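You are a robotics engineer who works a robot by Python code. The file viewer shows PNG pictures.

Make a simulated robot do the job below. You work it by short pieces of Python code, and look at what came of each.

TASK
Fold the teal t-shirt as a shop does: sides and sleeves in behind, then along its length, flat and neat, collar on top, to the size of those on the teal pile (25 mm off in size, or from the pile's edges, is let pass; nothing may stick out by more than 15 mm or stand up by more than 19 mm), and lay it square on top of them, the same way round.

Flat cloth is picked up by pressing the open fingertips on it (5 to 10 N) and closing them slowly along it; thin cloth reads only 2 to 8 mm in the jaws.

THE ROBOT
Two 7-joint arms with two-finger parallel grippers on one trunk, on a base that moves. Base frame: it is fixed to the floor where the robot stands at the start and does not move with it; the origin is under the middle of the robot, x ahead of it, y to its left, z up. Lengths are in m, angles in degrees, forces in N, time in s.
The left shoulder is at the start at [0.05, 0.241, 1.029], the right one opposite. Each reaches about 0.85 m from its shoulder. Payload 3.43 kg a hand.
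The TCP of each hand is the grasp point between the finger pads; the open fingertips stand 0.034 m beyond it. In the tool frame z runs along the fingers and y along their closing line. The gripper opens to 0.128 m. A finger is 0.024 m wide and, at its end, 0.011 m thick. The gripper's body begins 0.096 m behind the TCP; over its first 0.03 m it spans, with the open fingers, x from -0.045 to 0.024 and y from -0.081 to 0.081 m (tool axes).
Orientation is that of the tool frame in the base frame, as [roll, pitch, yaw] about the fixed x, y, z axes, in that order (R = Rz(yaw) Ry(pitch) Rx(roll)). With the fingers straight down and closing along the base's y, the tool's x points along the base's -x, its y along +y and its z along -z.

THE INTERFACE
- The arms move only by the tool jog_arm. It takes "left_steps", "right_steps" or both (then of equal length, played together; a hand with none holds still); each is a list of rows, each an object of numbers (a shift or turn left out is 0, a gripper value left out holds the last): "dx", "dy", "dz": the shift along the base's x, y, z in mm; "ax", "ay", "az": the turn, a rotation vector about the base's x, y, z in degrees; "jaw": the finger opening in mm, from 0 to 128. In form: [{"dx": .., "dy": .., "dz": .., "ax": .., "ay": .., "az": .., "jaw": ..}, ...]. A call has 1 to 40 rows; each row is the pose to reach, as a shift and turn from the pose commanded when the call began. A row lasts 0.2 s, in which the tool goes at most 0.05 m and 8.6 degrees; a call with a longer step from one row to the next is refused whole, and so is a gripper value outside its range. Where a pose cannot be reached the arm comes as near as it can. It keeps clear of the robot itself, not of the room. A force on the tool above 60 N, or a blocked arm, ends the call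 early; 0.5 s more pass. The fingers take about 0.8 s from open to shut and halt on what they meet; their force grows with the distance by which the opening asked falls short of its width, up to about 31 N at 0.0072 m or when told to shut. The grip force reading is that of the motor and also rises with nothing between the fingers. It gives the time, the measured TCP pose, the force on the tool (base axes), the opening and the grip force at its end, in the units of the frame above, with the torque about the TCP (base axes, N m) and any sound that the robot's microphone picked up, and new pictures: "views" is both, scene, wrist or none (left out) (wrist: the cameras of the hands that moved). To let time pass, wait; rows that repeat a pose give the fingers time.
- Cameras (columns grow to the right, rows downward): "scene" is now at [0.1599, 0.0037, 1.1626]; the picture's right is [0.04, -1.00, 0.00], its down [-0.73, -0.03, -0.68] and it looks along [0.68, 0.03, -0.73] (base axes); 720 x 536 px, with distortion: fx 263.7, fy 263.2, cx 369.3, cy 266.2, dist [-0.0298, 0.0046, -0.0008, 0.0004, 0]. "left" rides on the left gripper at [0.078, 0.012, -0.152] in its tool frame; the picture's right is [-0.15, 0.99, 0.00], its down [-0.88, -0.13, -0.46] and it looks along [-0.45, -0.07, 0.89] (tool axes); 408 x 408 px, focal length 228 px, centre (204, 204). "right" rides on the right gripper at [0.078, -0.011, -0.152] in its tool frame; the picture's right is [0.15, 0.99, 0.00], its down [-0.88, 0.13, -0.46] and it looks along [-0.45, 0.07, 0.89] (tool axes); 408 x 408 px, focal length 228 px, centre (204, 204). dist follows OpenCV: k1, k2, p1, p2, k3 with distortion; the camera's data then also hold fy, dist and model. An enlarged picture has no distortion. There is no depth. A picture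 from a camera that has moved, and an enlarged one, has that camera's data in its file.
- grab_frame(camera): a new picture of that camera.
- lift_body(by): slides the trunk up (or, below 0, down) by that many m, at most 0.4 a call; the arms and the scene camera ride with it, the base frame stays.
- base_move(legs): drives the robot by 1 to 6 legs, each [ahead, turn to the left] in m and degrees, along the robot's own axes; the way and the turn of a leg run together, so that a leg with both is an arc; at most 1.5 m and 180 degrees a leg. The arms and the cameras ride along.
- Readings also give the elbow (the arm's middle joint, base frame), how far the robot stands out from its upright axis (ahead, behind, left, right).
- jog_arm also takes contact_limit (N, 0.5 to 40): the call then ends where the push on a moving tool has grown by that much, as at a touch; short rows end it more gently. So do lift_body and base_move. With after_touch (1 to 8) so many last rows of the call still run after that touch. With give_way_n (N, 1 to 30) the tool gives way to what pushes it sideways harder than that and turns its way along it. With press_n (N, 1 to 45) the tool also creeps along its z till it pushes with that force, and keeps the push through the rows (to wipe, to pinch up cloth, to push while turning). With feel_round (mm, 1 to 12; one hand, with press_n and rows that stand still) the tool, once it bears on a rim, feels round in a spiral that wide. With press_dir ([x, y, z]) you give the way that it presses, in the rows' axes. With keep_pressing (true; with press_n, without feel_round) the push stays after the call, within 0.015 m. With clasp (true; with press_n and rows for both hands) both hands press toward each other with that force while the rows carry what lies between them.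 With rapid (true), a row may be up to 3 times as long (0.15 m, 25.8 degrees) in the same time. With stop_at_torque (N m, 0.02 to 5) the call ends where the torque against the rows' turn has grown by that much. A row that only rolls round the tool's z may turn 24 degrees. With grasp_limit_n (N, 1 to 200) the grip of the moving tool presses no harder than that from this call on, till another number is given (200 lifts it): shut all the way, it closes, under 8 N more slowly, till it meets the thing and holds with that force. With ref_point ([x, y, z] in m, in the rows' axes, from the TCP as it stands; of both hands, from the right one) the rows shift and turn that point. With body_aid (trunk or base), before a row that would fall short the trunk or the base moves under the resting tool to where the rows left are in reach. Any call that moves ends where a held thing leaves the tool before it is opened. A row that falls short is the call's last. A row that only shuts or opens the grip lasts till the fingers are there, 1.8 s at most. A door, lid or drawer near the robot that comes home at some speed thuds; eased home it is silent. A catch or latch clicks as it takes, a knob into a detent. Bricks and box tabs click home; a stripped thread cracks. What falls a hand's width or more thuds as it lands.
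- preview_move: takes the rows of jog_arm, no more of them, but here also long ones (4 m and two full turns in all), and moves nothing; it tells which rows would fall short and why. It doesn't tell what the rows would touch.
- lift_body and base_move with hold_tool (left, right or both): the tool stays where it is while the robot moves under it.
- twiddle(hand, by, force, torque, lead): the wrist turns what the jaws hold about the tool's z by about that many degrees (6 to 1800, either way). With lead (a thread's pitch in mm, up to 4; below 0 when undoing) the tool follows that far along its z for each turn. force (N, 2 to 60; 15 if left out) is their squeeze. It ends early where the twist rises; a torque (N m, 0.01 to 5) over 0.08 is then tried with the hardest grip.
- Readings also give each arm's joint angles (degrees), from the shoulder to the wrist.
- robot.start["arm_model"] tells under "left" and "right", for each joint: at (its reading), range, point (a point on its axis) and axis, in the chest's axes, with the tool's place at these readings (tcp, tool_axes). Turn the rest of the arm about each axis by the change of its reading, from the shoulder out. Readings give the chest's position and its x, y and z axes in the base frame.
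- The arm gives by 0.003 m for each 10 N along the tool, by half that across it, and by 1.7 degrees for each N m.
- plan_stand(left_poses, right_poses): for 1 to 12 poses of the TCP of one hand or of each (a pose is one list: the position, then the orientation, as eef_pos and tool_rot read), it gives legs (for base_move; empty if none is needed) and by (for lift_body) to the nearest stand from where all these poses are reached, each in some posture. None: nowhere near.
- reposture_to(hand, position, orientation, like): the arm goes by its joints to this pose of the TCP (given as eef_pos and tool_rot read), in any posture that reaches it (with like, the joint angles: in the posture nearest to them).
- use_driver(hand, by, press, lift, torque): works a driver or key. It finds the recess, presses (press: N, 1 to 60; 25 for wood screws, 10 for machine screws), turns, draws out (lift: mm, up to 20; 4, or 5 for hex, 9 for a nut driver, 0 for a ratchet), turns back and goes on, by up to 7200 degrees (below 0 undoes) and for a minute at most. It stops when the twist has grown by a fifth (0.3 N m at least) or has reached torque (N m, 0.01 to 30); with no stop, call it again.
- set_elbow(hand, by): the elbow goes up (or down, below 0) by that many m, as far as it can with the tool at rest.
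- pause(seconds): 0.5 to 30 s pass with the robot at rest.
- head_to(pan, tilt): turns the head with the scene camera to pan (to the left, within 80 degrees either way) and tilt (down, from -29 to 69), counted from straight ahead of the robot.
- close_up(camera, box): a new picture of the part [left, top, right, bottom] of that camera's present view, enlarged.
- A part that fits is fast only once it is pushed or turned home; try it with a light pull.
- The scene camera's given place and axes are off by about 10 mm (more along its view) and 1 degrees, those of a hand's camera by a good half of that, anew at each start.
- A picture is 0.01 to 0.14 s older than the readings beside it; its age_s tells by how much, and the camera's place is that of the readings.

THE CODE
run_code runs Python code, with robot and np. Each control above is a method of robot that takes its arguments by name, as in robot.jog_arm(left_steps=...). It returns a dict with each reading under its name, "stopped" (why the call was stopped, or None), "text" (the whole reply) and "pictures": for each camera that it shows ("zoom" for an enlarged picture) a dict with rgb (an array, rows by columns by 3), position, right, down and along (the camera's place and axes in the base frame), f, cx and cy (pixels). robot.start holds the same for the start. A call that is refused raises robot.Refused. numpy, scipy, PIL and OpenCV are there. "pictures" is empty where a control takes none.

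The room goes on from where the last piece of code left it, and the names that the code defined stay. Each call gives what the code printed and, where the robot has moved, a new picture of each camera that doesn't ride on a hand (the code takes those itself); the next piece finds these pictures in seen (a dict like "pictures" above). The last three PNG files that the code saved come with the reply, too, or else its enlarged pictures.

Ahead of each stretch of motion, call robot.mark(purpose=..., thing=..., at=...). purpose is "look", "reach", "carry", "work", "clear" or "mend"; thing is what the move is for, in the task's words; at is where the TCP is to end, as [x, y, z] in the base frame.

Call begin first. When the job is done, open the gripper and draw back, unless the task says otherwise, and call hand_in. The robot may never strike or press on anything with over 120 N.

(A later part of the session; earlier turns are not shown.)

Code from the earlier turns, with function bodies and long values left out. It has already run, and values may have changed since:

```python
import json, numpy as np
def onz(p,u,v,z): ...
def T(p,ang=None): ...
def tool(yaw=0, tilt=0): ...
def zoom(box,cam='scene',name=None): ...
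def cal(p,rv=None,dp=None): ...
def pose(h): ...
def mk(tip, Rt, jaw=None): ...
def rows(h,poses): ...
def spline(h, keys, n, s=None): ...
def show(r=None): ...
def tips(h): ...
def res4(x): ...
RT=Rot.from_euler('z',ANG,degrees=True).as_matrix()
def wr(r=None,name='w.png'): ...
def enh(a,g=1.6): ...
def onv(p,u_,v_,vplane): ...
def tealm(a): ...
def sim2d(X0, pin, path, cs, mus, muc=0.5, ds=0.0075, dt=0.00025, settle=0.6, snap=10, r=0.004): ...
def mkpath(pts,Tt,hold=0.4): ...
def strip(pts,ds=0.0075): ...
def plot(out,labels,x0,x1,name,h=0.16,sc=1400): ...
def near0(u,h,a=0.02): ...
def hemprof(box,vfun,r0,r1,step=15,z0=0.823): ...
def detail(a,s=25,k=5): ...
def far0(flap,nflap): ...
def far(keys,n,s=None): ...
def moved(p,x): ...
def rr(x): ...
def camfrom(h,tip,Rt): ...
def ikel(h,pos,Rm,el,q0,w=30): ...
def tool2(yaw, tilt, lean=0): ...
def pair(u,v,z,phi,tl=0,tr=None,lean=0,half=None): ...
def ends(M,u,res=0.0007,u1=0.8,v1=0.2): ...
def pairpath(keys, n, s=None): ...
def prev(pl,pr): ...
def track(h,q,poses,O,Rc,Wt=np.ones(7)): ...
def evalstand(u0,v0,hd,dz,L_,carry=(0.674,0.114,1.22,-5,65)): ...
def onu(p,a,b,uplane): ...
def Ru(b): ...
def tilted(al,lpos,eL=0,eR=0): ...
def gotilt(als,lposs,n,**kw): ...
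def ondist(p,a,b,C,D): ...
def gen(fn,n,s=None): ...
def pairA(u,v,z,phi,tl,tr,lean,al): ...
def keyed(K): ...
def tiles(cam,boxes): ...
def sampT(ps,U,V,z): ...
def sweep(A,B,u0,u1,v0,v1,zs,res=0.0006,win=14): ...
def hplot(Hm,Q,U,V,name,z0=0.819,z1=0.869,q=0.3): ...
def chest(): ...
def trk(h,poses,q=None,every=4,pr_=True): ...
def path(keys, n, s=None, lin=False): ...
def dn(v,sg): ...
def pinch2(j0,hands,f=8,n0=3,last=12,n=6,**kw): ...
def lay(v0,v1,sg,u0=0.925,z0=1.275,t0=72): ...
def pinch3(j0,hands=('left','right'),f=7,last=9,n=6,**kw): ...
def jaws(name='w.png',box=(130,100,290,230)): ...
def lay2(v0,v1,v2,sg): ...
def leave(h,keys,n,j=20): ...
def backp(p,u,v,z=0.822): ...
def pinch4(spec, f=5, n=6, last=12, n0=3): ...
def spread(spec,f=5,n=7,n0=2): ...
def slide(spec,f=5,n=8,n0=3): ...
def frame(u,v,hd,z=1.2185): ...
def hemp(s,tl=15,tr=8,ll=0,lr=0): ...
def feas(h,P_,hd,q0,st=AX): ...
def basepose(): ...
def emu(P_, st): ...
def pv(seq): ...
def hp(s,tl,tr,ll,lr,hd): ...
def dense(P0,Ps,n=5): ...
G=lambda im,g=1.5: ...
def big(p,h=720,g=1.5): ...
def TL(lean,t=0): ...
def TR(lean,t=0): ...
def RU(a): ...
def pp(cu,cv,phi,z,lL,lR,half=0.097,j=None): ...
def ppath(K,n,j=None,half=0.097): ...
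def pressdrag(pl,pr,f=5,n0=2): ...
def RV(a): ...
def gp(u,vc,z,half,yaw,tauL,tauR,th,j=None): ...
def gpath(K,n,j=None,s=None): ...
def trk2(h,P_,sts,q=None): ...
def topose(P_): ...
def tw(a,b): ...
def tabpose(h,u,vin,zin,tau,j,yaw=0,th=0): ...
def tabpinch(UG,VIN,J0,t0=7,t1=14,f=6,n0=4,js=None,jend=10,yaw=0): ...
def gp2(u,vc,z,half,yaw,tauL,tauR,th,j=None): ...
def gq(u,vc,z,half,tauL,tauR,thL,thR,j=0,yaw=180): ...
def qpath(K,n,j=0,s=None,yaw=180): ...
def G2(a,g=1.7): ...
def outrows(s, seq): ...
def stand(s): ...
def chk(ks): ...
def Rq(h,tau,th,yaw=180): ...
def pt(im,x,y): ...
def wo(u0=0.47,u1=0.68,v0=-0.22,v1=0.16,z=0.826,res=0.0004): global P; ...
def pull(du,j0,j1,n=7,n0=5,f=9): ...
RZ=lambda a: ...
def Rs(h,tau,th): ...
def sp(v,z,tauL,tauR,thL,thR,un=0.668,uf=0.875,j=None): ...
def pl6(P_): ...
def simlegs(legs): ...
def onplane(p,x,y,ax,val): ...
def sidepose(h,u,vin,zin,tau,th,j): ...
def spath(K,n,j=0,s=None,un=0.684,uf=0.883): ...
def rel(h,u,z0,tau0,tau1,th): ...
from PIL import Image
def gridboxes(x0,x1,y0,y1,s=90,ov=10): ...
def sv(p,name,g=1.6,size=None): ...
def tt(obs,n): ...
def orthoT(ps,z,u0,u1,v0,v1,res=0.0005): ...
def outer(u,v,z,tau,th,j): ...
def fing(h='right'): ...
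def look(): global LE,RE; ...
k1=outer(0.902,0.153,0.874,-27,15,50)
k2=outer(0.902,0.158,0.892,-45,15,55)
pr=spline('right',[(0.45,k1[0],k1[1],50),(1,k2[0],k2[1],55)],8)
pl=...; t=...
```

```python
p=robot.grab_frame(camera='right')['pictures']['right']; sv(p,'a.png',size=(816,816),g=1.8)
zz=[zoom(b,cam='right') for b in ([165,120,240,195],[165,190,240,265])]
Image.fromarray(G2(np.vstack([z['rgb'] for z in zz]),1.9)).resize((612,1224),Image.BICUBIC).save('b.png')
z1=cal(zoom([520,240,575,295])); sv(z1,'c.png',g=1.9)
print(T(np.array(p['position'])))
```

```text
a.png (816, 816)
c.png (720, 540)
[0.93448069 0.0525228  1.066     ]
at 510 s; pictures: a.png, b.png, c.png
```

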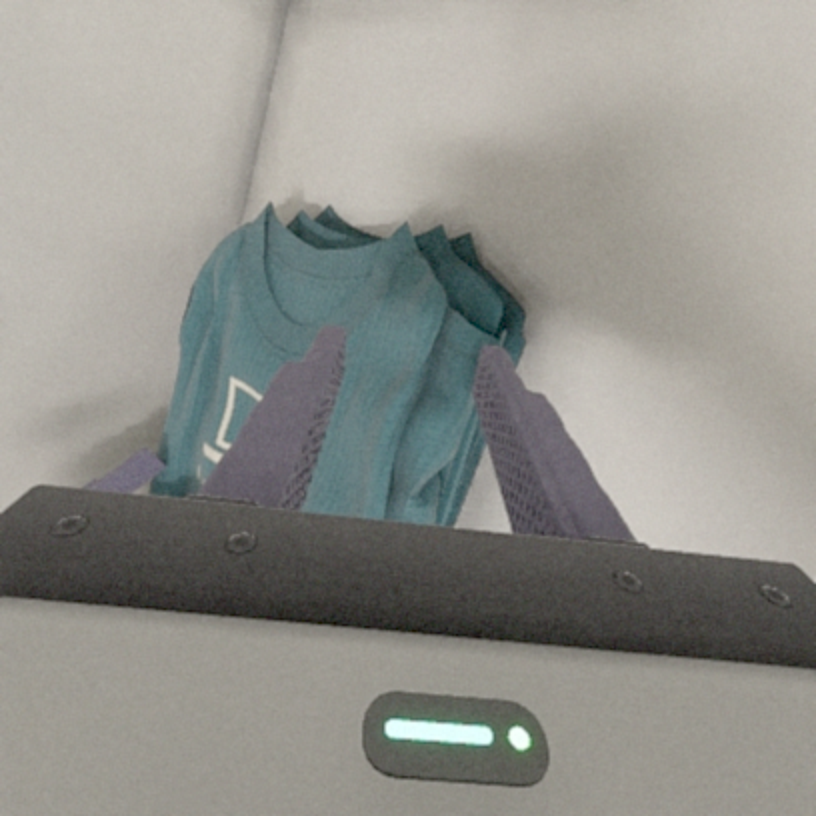

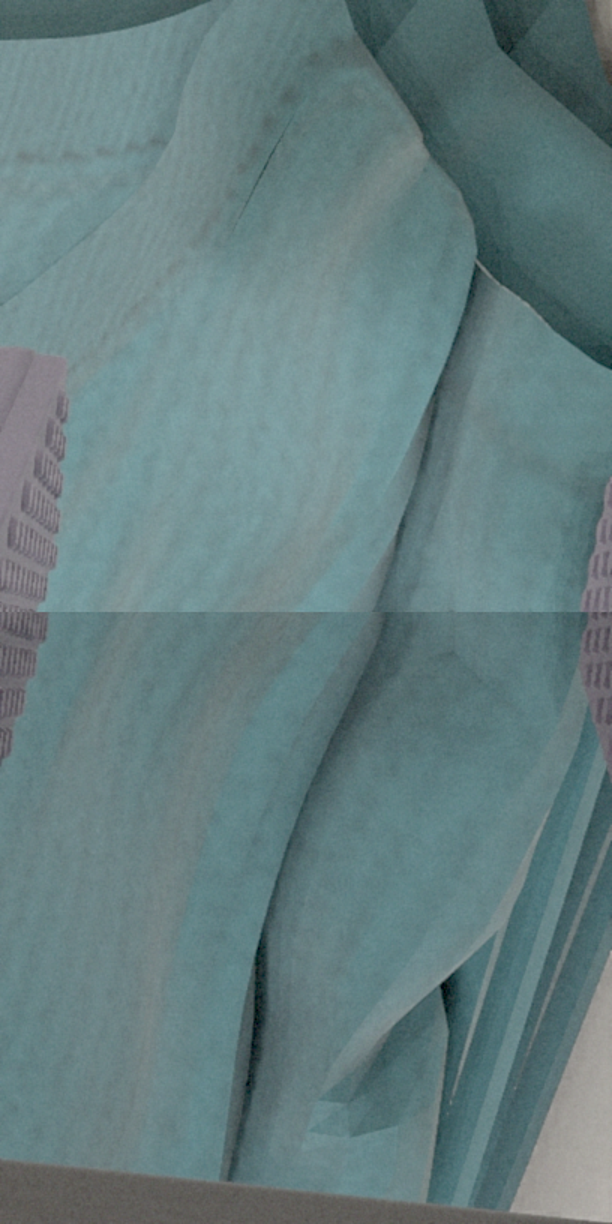

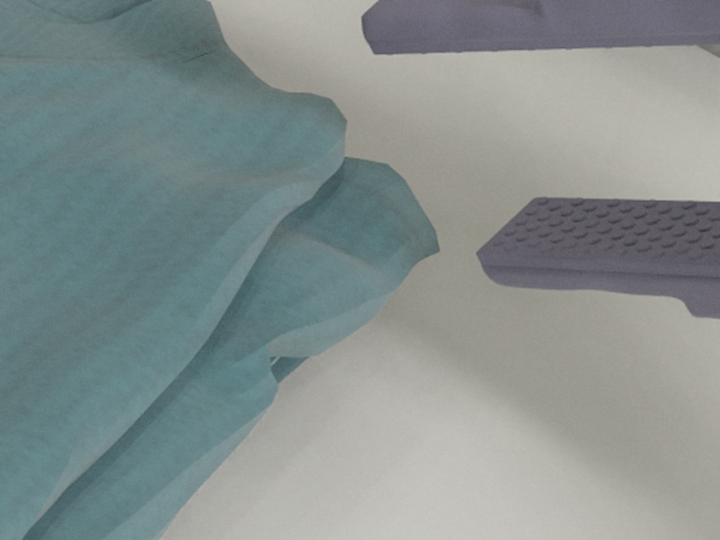

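```python
print(T(onz(z1,438,252,0.862)).round(4))
pl=spline('left',[(1,np.array([0.72,0.368,0.883]),Rs('left',0,44),90)],5)
k=outer(0.903,0.181,0.872,-45,15,58); k1=outer(0.903,0.177,0.886,-45,15,58)
pr=spline('right',[(0.55,k1[0],k1[1],58),(1,k[0],k[1],58)],5)
pl=[(a,b,None) for a,b,c in pl]; pr=[(a,b,None) for a,b,c in pr]
robot.mark(purpose='mend',thing='teal t-shirt',at=[float(x) for x in pr[-1][0]])
r=robot.jog_arm(left_steps=rows('left',pl),right_steps=rows('right',pr)); show(r); fing()
r=robot.jog_arm(left_steps=[dict(dx=0.)]*5,press_n=8,press_dir=[0,0,-1],keep_pressing=True); show(r)
def look2():
    global p,z1
    p=robot.grab_frame(camera='right')['pictures']['right']; zr=zoom([120,90,290,260],cam='right'); sv(zr,'a.png',size=(816,816),g=1.8)
    z1=cal(zoom([500,225,580,305])); sv(z1,'c.png',g=1.9)
    LE=tiles('left',gridboxes(130,408,0,270)); Image.fromarray(orthoT(LE,0.875,0.66,0.98,0.11,0.48)).save('b.png')
look2()
```

```text
[0.9161 0.1644 0.862 ]
stopped: None
left tip [0.7196 0.3678 0.8837] z [ 0.7   0.   -0.72] F [-0.3  2.9 -0.5] open 0.0896 grip 0.0 elbow [0.24 0.34 1.13] [74.2, -7.1, -89.3, 41.6, -101.2, 35.8, -1.7]
right tip [0.8974 0.2019 0.8909] z [ 0.18  0.7  -0.69] F [-0.6  9.3  2.9] open 0.0546 grip 0.1 elbow [ 0.67 -0.22  1.12] [47.9, 62.2, -53.1, 72.5, -85.0, 40.2, 38.6]
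t 511.2 chest [ 0.162 -0.04   1.216]
right-side pad [0.9024 0.1825 0.8724] left-side pad [0.8925 0.2213 0.9095]
stopped: None
left tip [0.7204 0.3683 0.8752] z [ 0.7   0.   -0.71] F [-1.7  2.7  6.5] open 0.0896 grip 0.2 elbow [0.24 0.34 1.13] [73.1, -8.0, -89.2, 39.6, -100.9, 34.7, -3.4]
right tip [0.8974 0.2015 0.8923] z [ 0.18  0.7  -0.69] F [-0.8  8.9  2.5] open 0.0546 grip 0.2 elbow [ 0.67 -0.22  1.12] [48.0, 62.2, -53.1, 72.6, -85.1, 40.2, 38.6]
t 512.4 chest [ 0.161 -0.04   1.216]
a.png (816, 816)
c.png (720, 540)
at 512 s; pictures: scene, a.png, c.png, b.png
```

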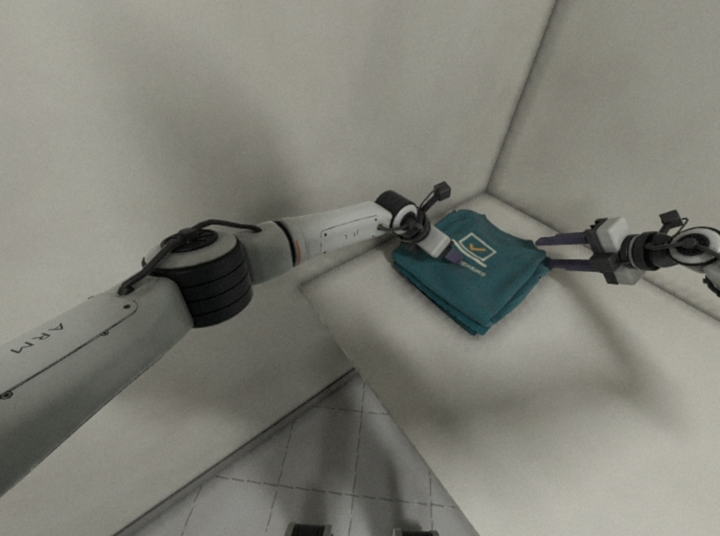

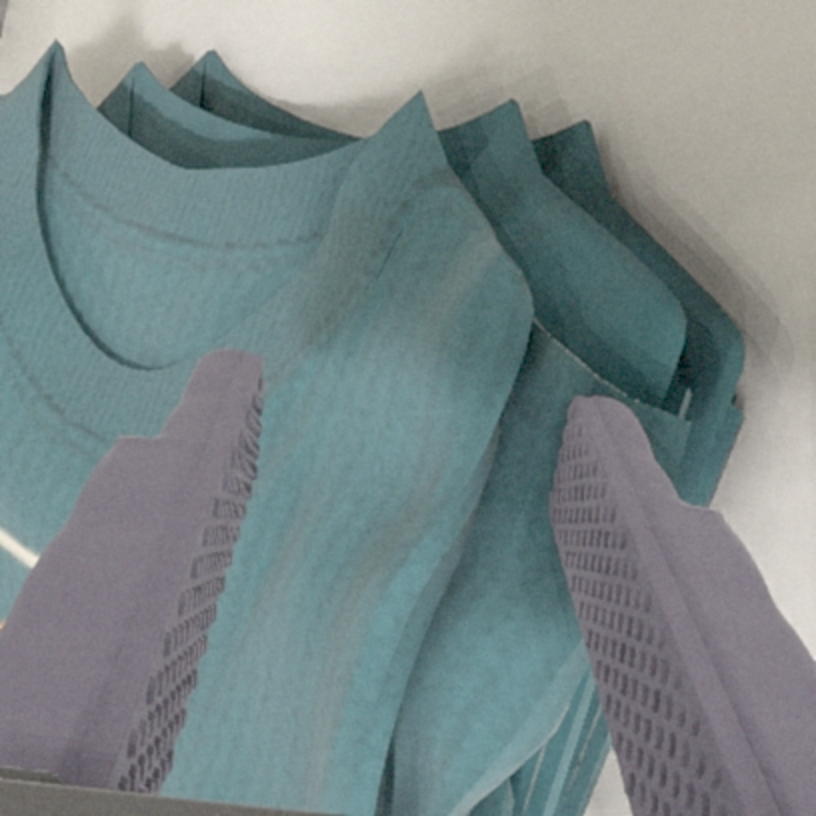

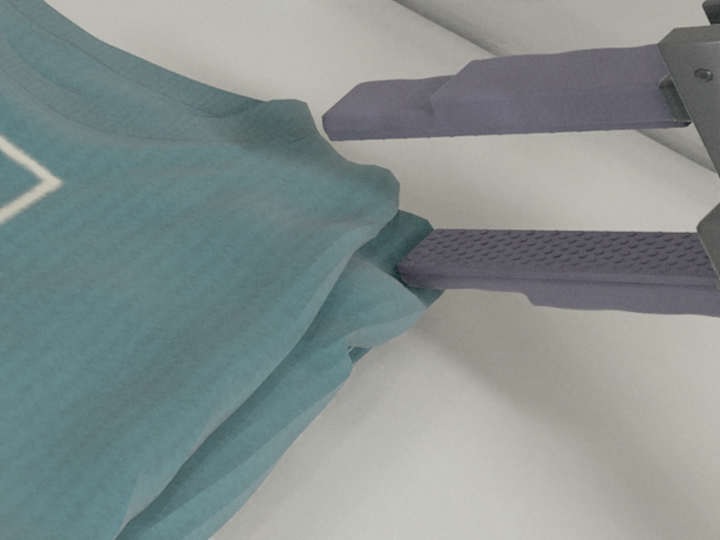

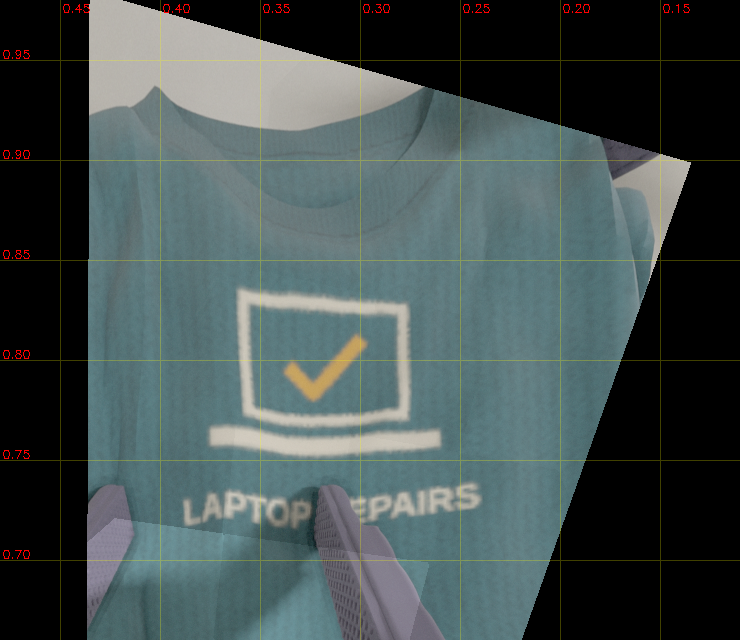

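```python
robot.mark(purpose='mend',thing='teal t-shirt',at=[float(x) for x in pose('right')[0]+RT@np.array([0,0.02,-0.01])])
r=slide({'right':(0,0.02,0)},f=4,n=8,n0=6); fing(); look2()
```

```text
stopped: None
left tip [0.7205 0.3683 0.8747] z [ 0.7   0.01 -0.71] F [-2.2  2.1  7.9] open 0.0896 grip 0.0 elbow [0.24 0.34 1.13] [73.1, -8.2, -89.2, 39.2, -100.9, 34.7, -3.8]
right tip [0.897  0.2212 0.8905] z [ 0.18  0.71 -0.68] F [-1.  10.5  3.4] open 0.0546 grip 0.0 elbow [ 0.67 -0.21  1.11] [50.0, 58.8, -53.8, 69.7, -86.8, 40.8, 39.4]
t 515.7 chest [ 0.16  -0.041  1.216]
right-side pad [0.9018 0.2019 0.8719] left-side pad [0.8921 0.2406 0.9092]
a.png (816, 816)
c.png (720, 540)
at 516 s; pictures: scene, a.png, c.png, b.png
```

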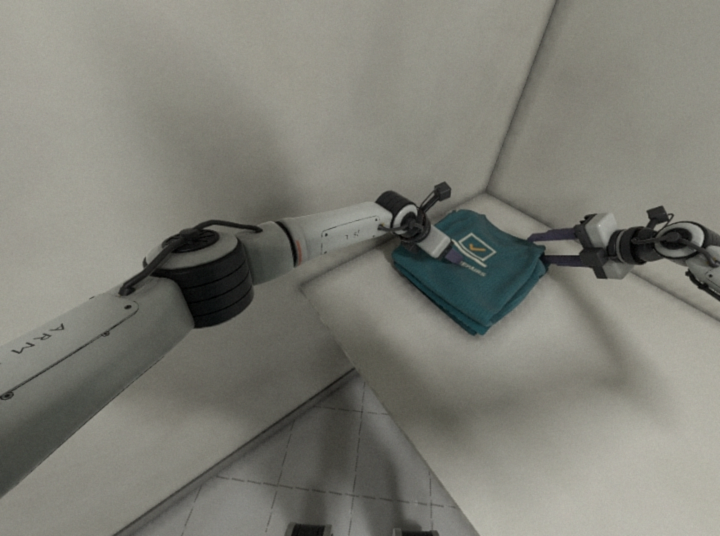

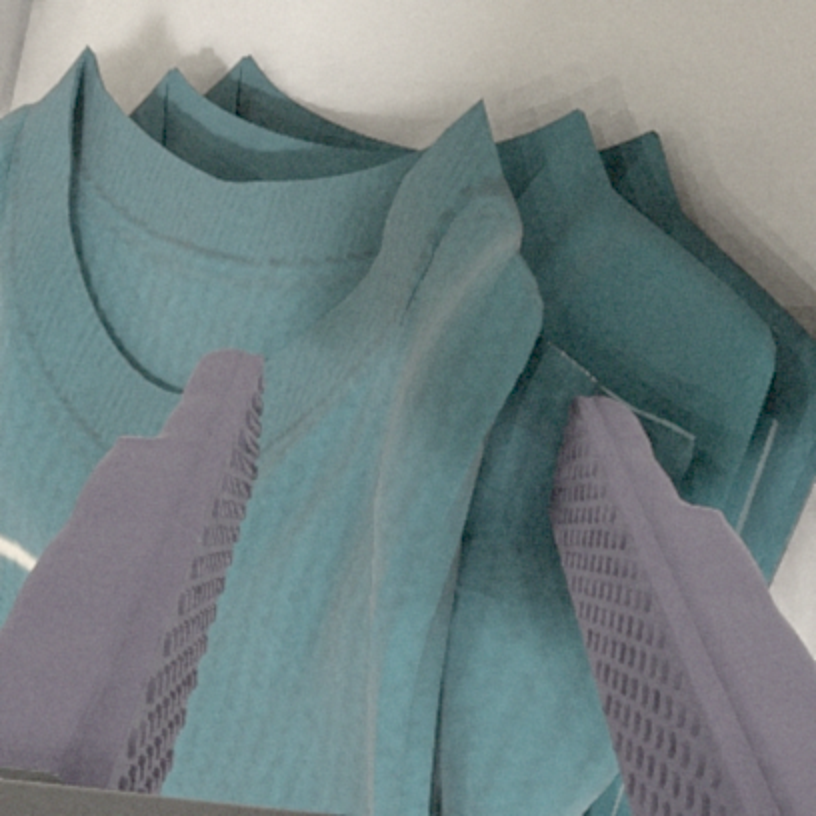

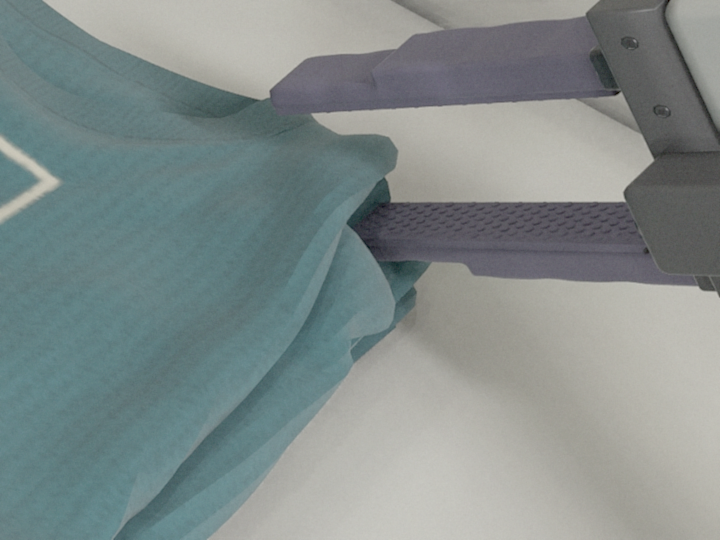

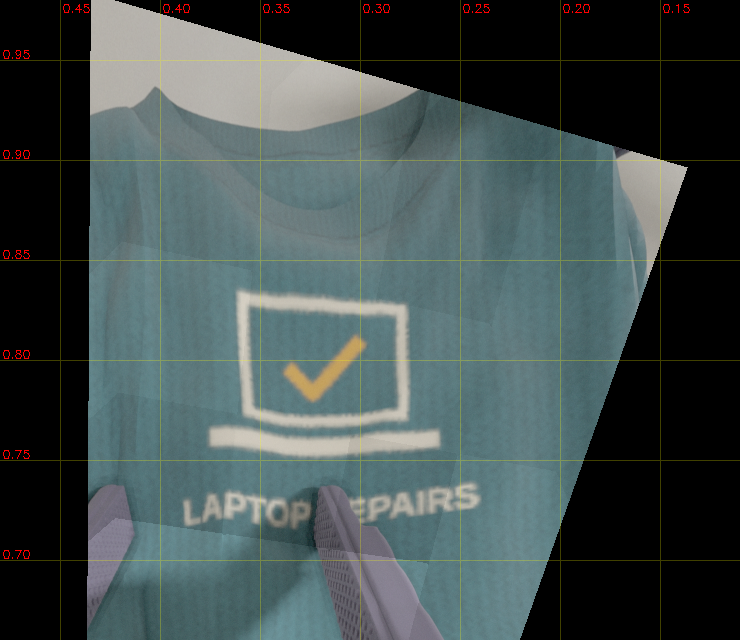

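```python
zr=zoom([120,90,290,260],cam='right'); tt([(zr,270,152),(z1,397,152)],'top shoulder')
k1=outer(0.902,0.198,0.880,-45,15,55); k2=outer(0.902,0.170,0.900,-40,15,55)
pr=spline('right',[(0.4,k1[0],k1[1],None),(1,k2[0],k2[1],None)],6)
robot.mark(purpose='mend',thing='teal t-shirt',at=[float(x) for x in pr[-1][0]])
r=robot.jog_arm(right_steps=rows('right',pr)); show(r); fing(); look2()
```

```text
top shoulder [0.9325 0.2098 0.8818] [0.0004, 0.0004]
stopped: None
left tip [0.7205 0.3684 0.8747] z [ 0.7   0.01 -0.71] F [-2.5  1.4  7.8] open 0.0896 grip 0.1 elbow [0.24 0.34 1.13] [73.1, -8.2, -89.2, 39.2, -100.8, 34.7, -3.8]
right tip [0.8978 0.1921 0.916 ] z [ 0.2   0.65 -0.74] F [-0.4 10.5  3.4] open 0.0546 grip 0.0 elbow [ 0.67 -0.23  1.13] [53.1, 63.9, -55.0, 75.7, -91.2, 46.6, 46.7]
t 518.2 chest [ 0.161 -0.04   1.216]
right-side pad [0.9024 0.1713 0.899 ] left-side pad [0.8932 0.213  0.933 ]
a.png (816, 816)
c.png (720, 540)
at 518 s; pictures: scene, a.png, c.png, b.png
```

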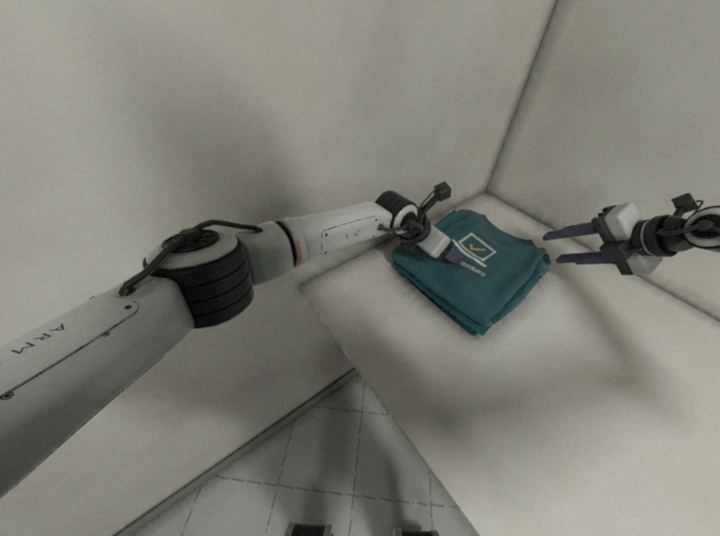

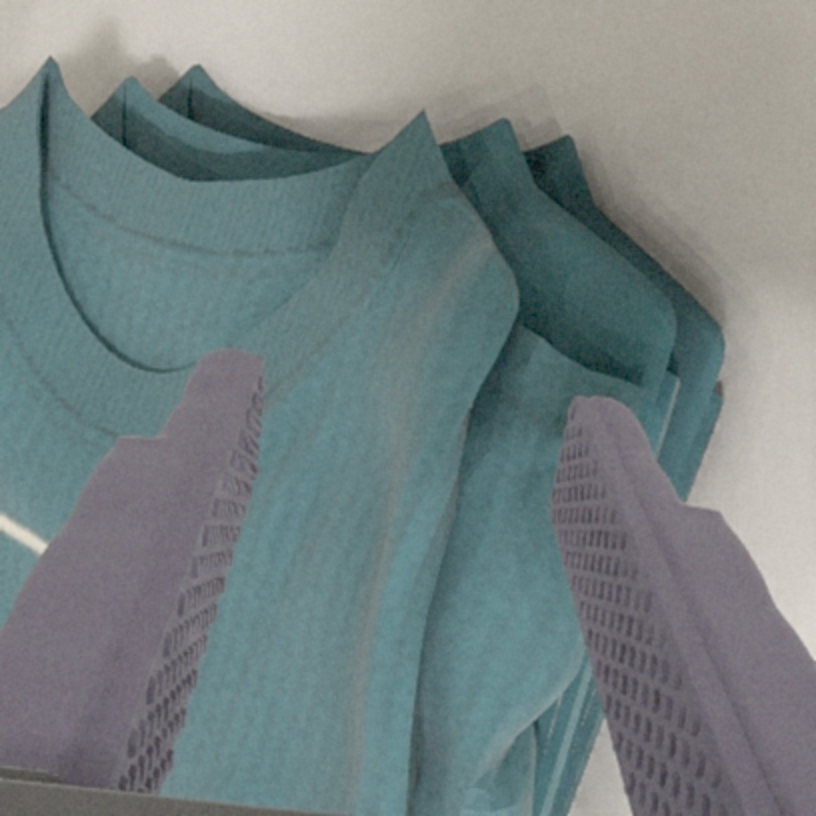

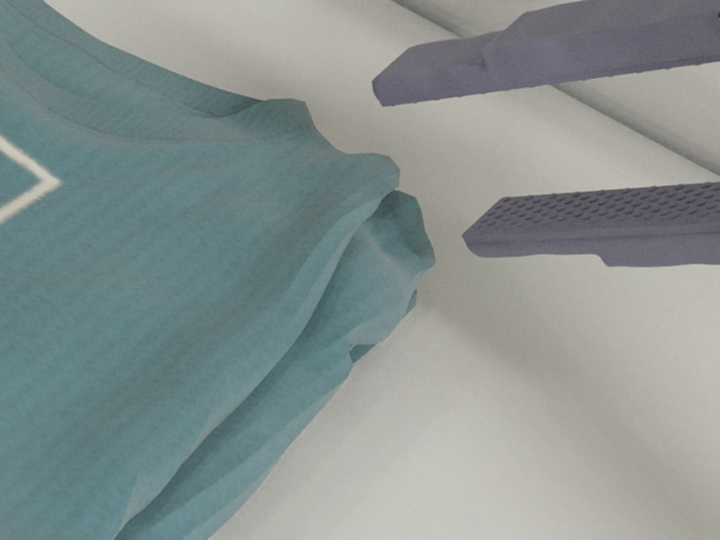

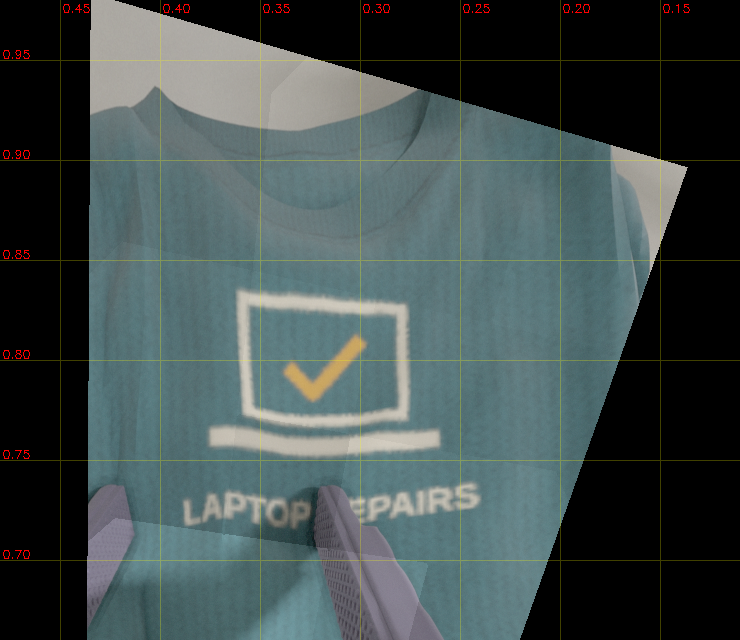

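```python
zr=zoom([120,90,290,260],cam='right'); tt([(zr,212.5,55),(z1,303,101)],'collar tip'); tt([(zr,259,150),(z1,399,175)],'shoulder'); tt([(zr,232,96),(z1,313,128)],'collar base')
print(T(onz(z1,435,262,0.862)).round(4))
k1=outer(0.925,0.225,0.908,-30,14,55); k2=outer(0.940,0.256,0.885,-22,14,55)
pr=spline('right',[(0.55,k1[0],k1[1],None),(1,k2[0],k2[1],None)],8)
pl=spline('left',[(0.35,np.array([0.716,0.366,0.905]),Rs('left',-2,42),None),(1,np.array([0.68,0.335,0.965]),Rs('left',-12,32),None)],8)
if prev(pl,pr):
    robot.mark(purpose='mend',thing='teal t-shirt',at=[float(x) for x in pr[-1][0]])
    r=robot.jog_arm(left_steps=rows('left',pl),right_steps=rows('right',pr)); show(r); fing(); look()
```

```text
collar tip [0.9673 0.2567 0.8569] [0.0013, 0.0013]
shoulder [0.9323 0.2047 0.8738] [0.0005, 0.0005]
collar base [0.9525 0.2423 0.8563] [0.0018, 0.0018]
[0.9139 0.1739 0.862 ]
every row is in reach
max step 0.018 3.4
stopped: None
left tip [0.6796 0.3345 0.9595] z [ 0.52  0.2  -0.83] F [ 0.9  1.  -0.9] open 0.0896 grip 0.1 elbow [0.25 0.35 1.21] [89.5, -8.3, -96.0, 59.2, -110.9, 59.1, 27.7]
right tip [0.9381 0.2801 0.8949] z [ 0.23  0.37 -0.9 ] F [-2.  10.5  0.9] open 0.0546 grip 0.1 elbow [ 0.66 -0.02  1.16] [76.2, 28.9, -64.0, 27.2, -107.0, 62.4, 42.8]
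t 521.2 chest [ 0.161 -0.04   1.216]
right-side pad [0.9405 0.2547 0.8851] left-side pad [0.9356 0.3054 0.9047]
c.png (720, 540)
at 521 s; pictures: scene, b.png, a.png, c.png
```

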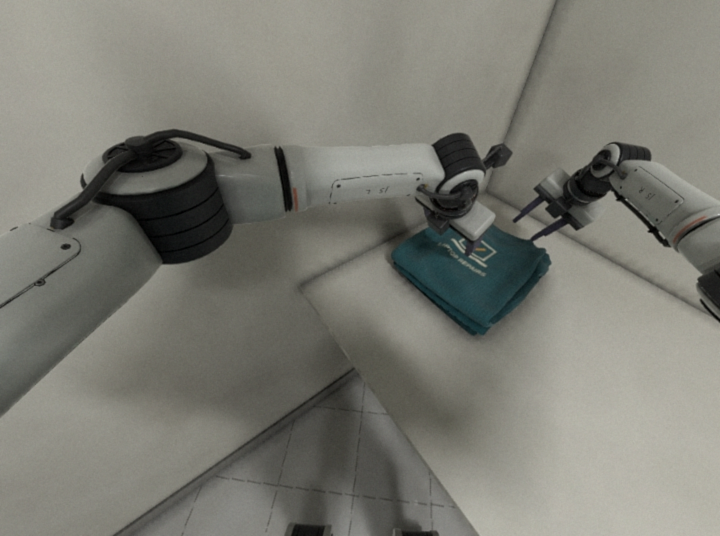

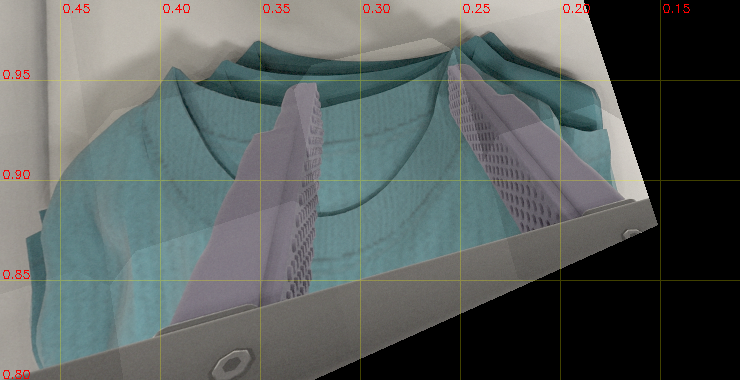

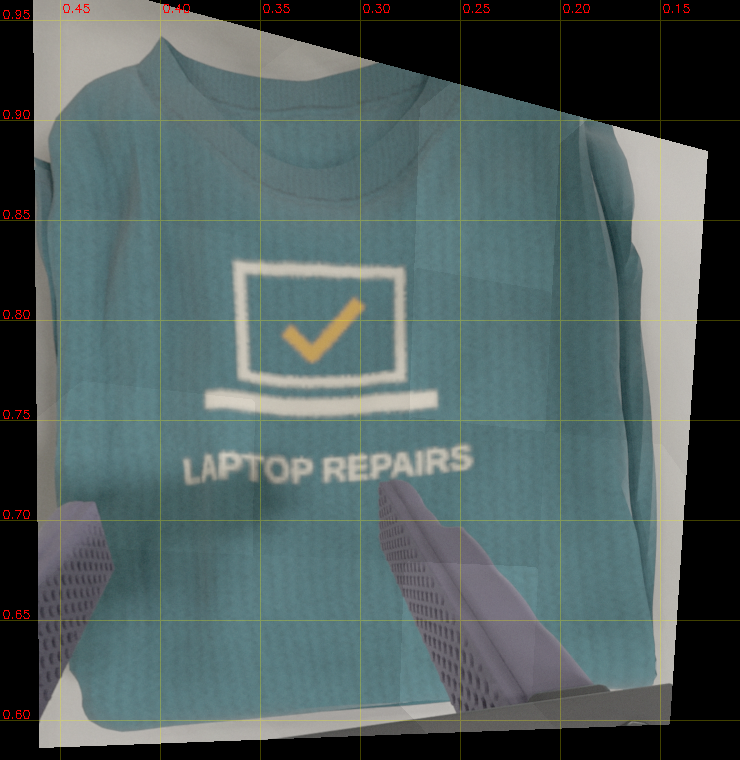

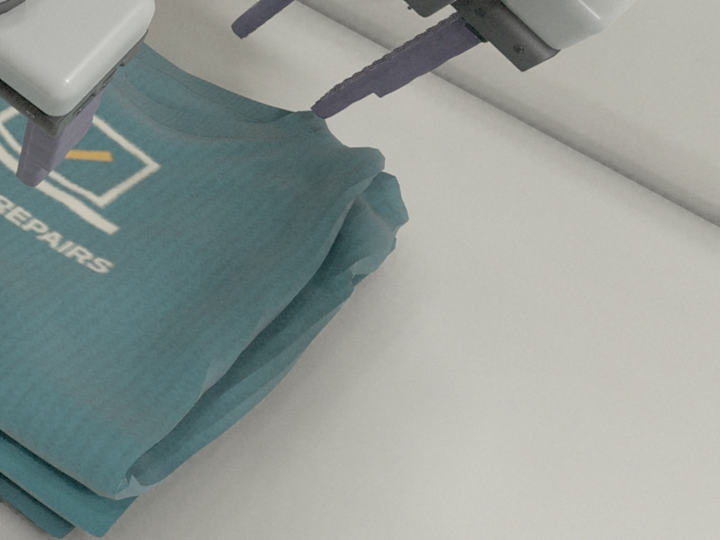

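```python
k2=outer(0.939,0.256,0.866,-22,14,55)
pr=spline('right',[(1,k2[0],k2[1],None)],4)
robot.mark(purpose='mend',thing='teal t-shirt',at=[float(x) for x in pr[-1][0]+RT@np.array([0.003,-0.022,-0.004])])
r=robot.jog_arm(right_steps=rows('right',pr)); fing()
r=slide({'right':(0.003,-0.022,0)},f=5,n=8,n0=5); fing(); look()
```

```text
right-side pad [0.9405 0.2547 0.8851] left-side pad [0.9356 0.3054 0.9047]
stopped: None
left tip [0.6795 0.3345 0.9595] z [ 0.52  0.2  -0.83] F [ 0.7  0.4 -1. ] open 0.0896 grip 0.1 elbow [0.25 0.35 1.21] [89.5, -8.3, -96.0, 59.2, -110.9, 59.1, 27.7]
right tip [0.9391 0.2603 0.8772] z [ 0.22  0.38 -0.9 ] F [-1.9 12.5  4.4] open 0.0542 grip 0.1 elbow [ 0.66 -0.05  1.14] [72.6, 33.4, -63.5, 33.2, -106.0, 61.3, 43.8]
t 525.4 chest [ 0.161 -0.04   1.216]
right-side pad [0.9414 0.2352 0.8673] left-side pad [0.9367 0.2854 0.8872]
c.png (720, 540)
at 526 s; pictures: scene, b.png, a.png, c.png
```

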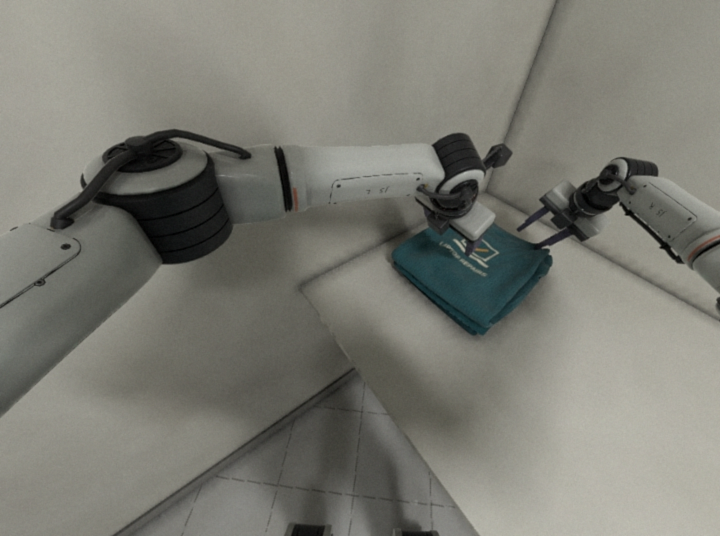

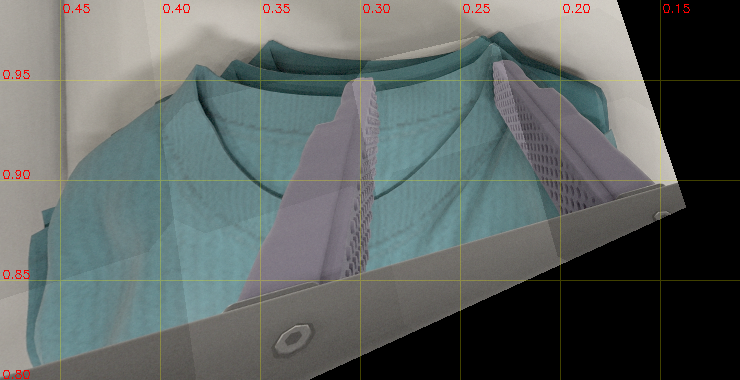

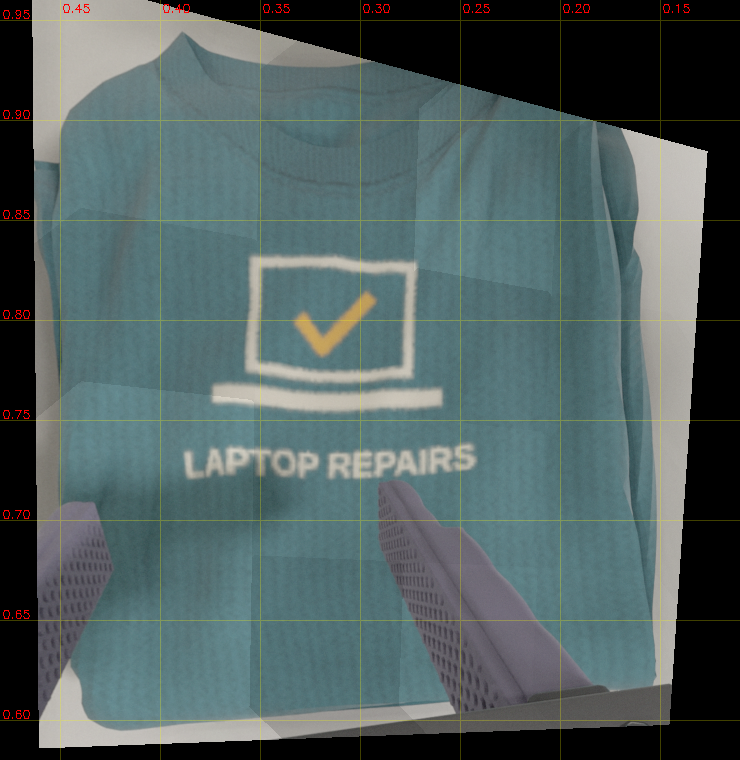

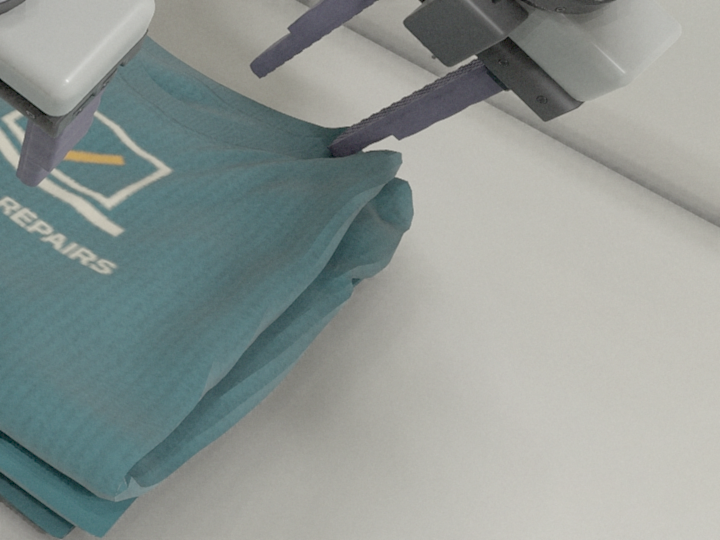

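```python
k1=outer(0.941,0.235,0.885,-22,14,55); k2=outer(0.905,0.235,0.925,-16,22,55)
pr=spline('right',[(0.4,k1[0],k1[1],None),(1,k2[0],k2[1],None)],7)
robot.mark(purpose='mend',thing='teal t-shirt',at=[float(x) for x in pr[-1][0]])
r=robot.jog_arm(right_steps=rows('right',pr)); show(r); fing()
def look():
    global RE,LE
    RE=tiles('right',gridboxes(0,400,60,290)); LE=tiles('left',gridboxes(100,408,0,270))
    Image.fromarray(orthoT(RE,0.868,0.78,0.99,0.11,0.48,res=0.0005)).save('b.png')
    Image.fromarray(orthoT(LE,0.878,0.58,0.96,0.11,0.48)).save('a.png')
    z=cal(zoom([385,195,585,345])); sv(z,'c.png',g=1.8,size=(1080,810))
look()
```

```text
stopped: None
left tip [0.6797 0.3346 0.9594] z [ 0.52  0.2  -0.83] F [ 1.   1.3 -0.5] open 0.0896 grip 0.0 elbow [0.25 0.35 1.21] [89.5, -8.3, -96.0, 59.2, -110.9, 59.1, 27.7]
right tip [0.9033 0.2605 0.9307] z [ 0.36  0.28 -0.89] F [-3.5  9.8  1.5] open 0.0546 grip 0.1 elbow [ 0.68 -0.09  1.16] [75.4, 40.8, -70.3, 60.7, -118.8, 70.2, 67.5]
t 528.3 chest [ 0.162 -0.04   1.216]
right-side pad [0.9061 0.2342 0.9237] left-side pad [0.9005 0.2867 0.9377]
c.png (1080, 810)
at 528 s; pictures: scene, b.png, a.png, c.png
```

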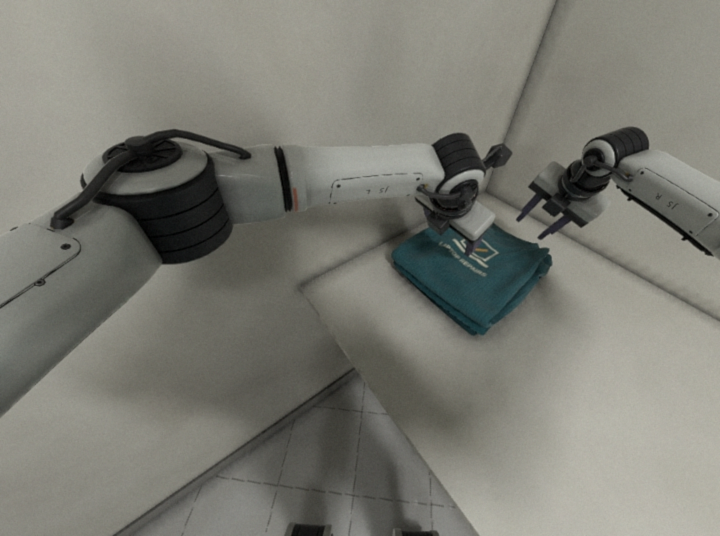

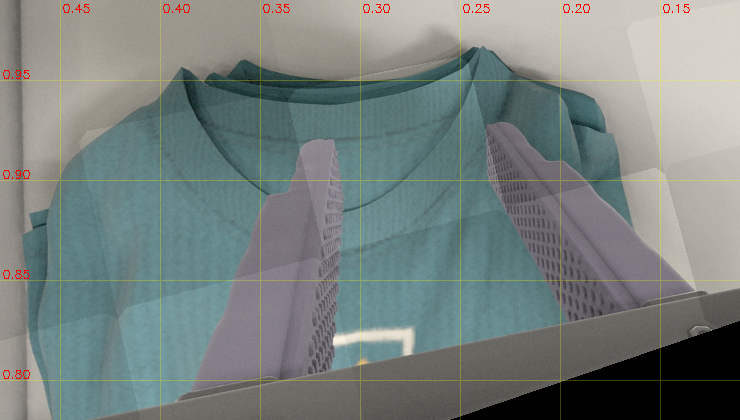

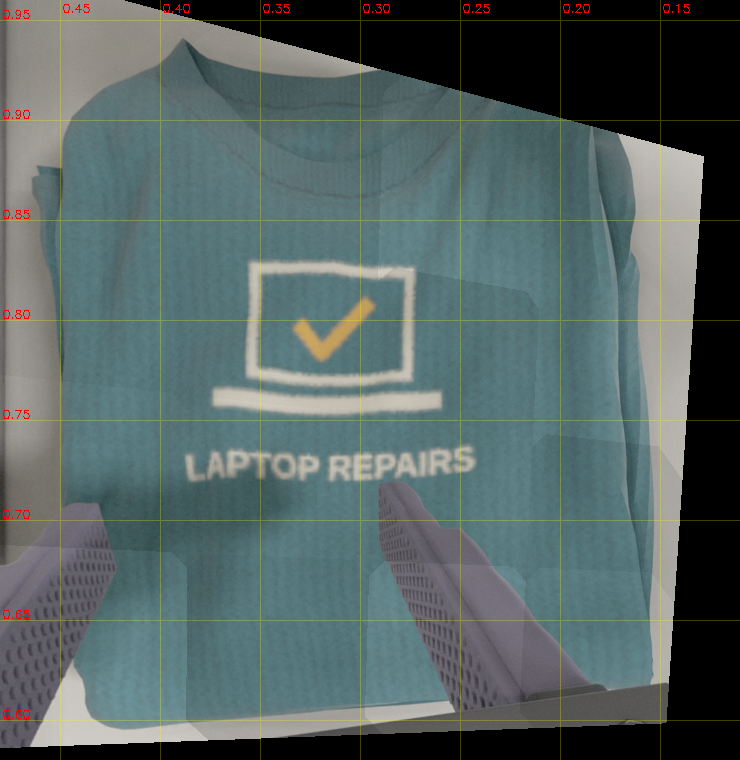

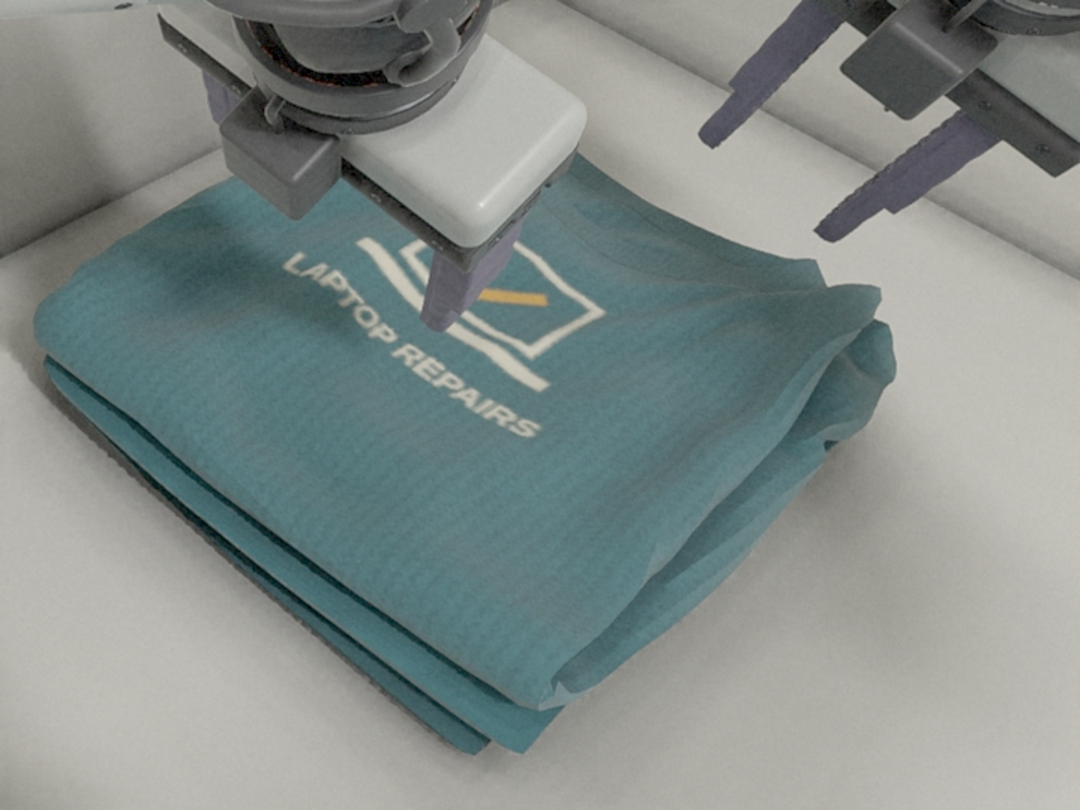

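```python
def Rl(psi,s,th): return RZ(psi)@RU(-s)@RV(th)@tool(-180,0)
def lpad(u,v,z,psi,s,th,j):
    Rt=Rl(psi,s,th); d=Rt[:,1]*np.sign(Rt[1,1]); return np.array([u,v,z])-d*j/2000,Rt
def body(tip,Rt,j):
    P=[tip+Rt@np.array([x,y,-zz]) for x in(-0.045,0.024) for y in(-0.081,0.081) for zz in(0.13,0.19)]
    Fg=[tip+Rt@np.array([x,s*(j/2000+t),-zz]) for x in(-0.012,0.012) for s in(-1,1) for t,zz in((0.011,0),(0.02,0.04))]
    return round(max(p[1] for p in P),3),round(min(p[2] for p in P),3),round(max(p[1] for p in Fg),3)
for psi,th in((20,45),(25,45),(30,45),(25,52),(30,52),(35,45),(35,52)):
    a=lpad(0.872,0.480,0.905,psi,9,th,105); b=lpad(0.872,0.478,0.866,psi,9,th,105); c=lpad(0.885,0.43,0.866,psi,9,th,105)
    pr=spline('right',[(1,a[0],a[1],105)],10)+[mk(*b,105),mk(*c,105)]
    t=robot.preview_move(right_steps=rows('right',pr))['text']
    print(psi,th,body(*b,105),(2*b[0]-[0.872,0.478,0.866]).round(3),t[:260])
```

```text
20 45 (np.float64(0.495), np.float64(0.921), np.float64(0.495)) [0.907 0.381 0.882] right hand would fall short: row 7, 8, 9, 10, 11, 12 (row 7: the arm is stretched; short by 0.007 m and 1.0 degrees; the last pose is in reach with the trunk moved by -0.05 m; with body_aid the robot looks for a place from which the rows are in reach)
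25 45 (np.float64(0.487), np.float64(0.921), np.float64(0.493)) [0.916 0.384 0.882] right hand would fall short: row 8, 9, 10, 11, 12 (row 8: the arm is stretched; short by 0.016 m and 3.0 degrees; the last pose is in reach with the trunk moved by -0.05 m; with body_aid the robot looks for a place from which the rows are in reach)
30 45 (np.float64(0.48), np.float64(0.921), np.float64(0.493)) [0.924 0.388 0.882] right hand would fall short: row 8, 9, 10, 11 (row 8: the arm is stretched; short by 0.005 m and 1.0 degrees; another posture of the arm reaches the last pose; with body_aid the robot looks for a place from which the rows are in reach)
25 52 (np.float64(0.48), np.float64(0.906), np.float64(0.492)) [0.916 0.384 0.882] right hand would fall short: row 9, 10, 11, 12 (row 9: the arm would meet the other arm; short by 0.013 m and 3.0 degrees; the last pose is in reach with the trunk moved by -0.05 m; with body_aid the robot looks for a place from which the rows are in reach)
30 52 (np.float64(0.472), np.float64(0.906), np.float64(0.492)) [0.924 0.388 0.882] right hand would fall short: row 10, 11 (row 10: the arm is stretched; short by 0.011 m and 3.0 degrees; another posture of the arm reaches the last pose; with body_aid the robot looks for a place from which the rows are in reach)
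35 45 (np.float64(0.472), np.float64(0.921), np.float64(0.493)) [0.931 0.393 0.882] right hand would fall short: row 9, 10, 11 (row 9: the arm is stretched; short by 0.013 m and 3.0 degrees; another posture of the arm reaches the last pose; with body_aid the robot looks for a place from which the rows are in reach)
35 52 (np.float64(0.463), np.float64(0.906), np.float64(0.492)) [0.931 0.393 0.882] right hand would fall short: row 11 (row 11: the arm would meet the other arm; short by 0.039 m and 0.0 degrees; another posture of the arm reaches the last pose; with body_aid the robot looks for a place from which the rows are in reach)
at 528 s; pictures: scene
```

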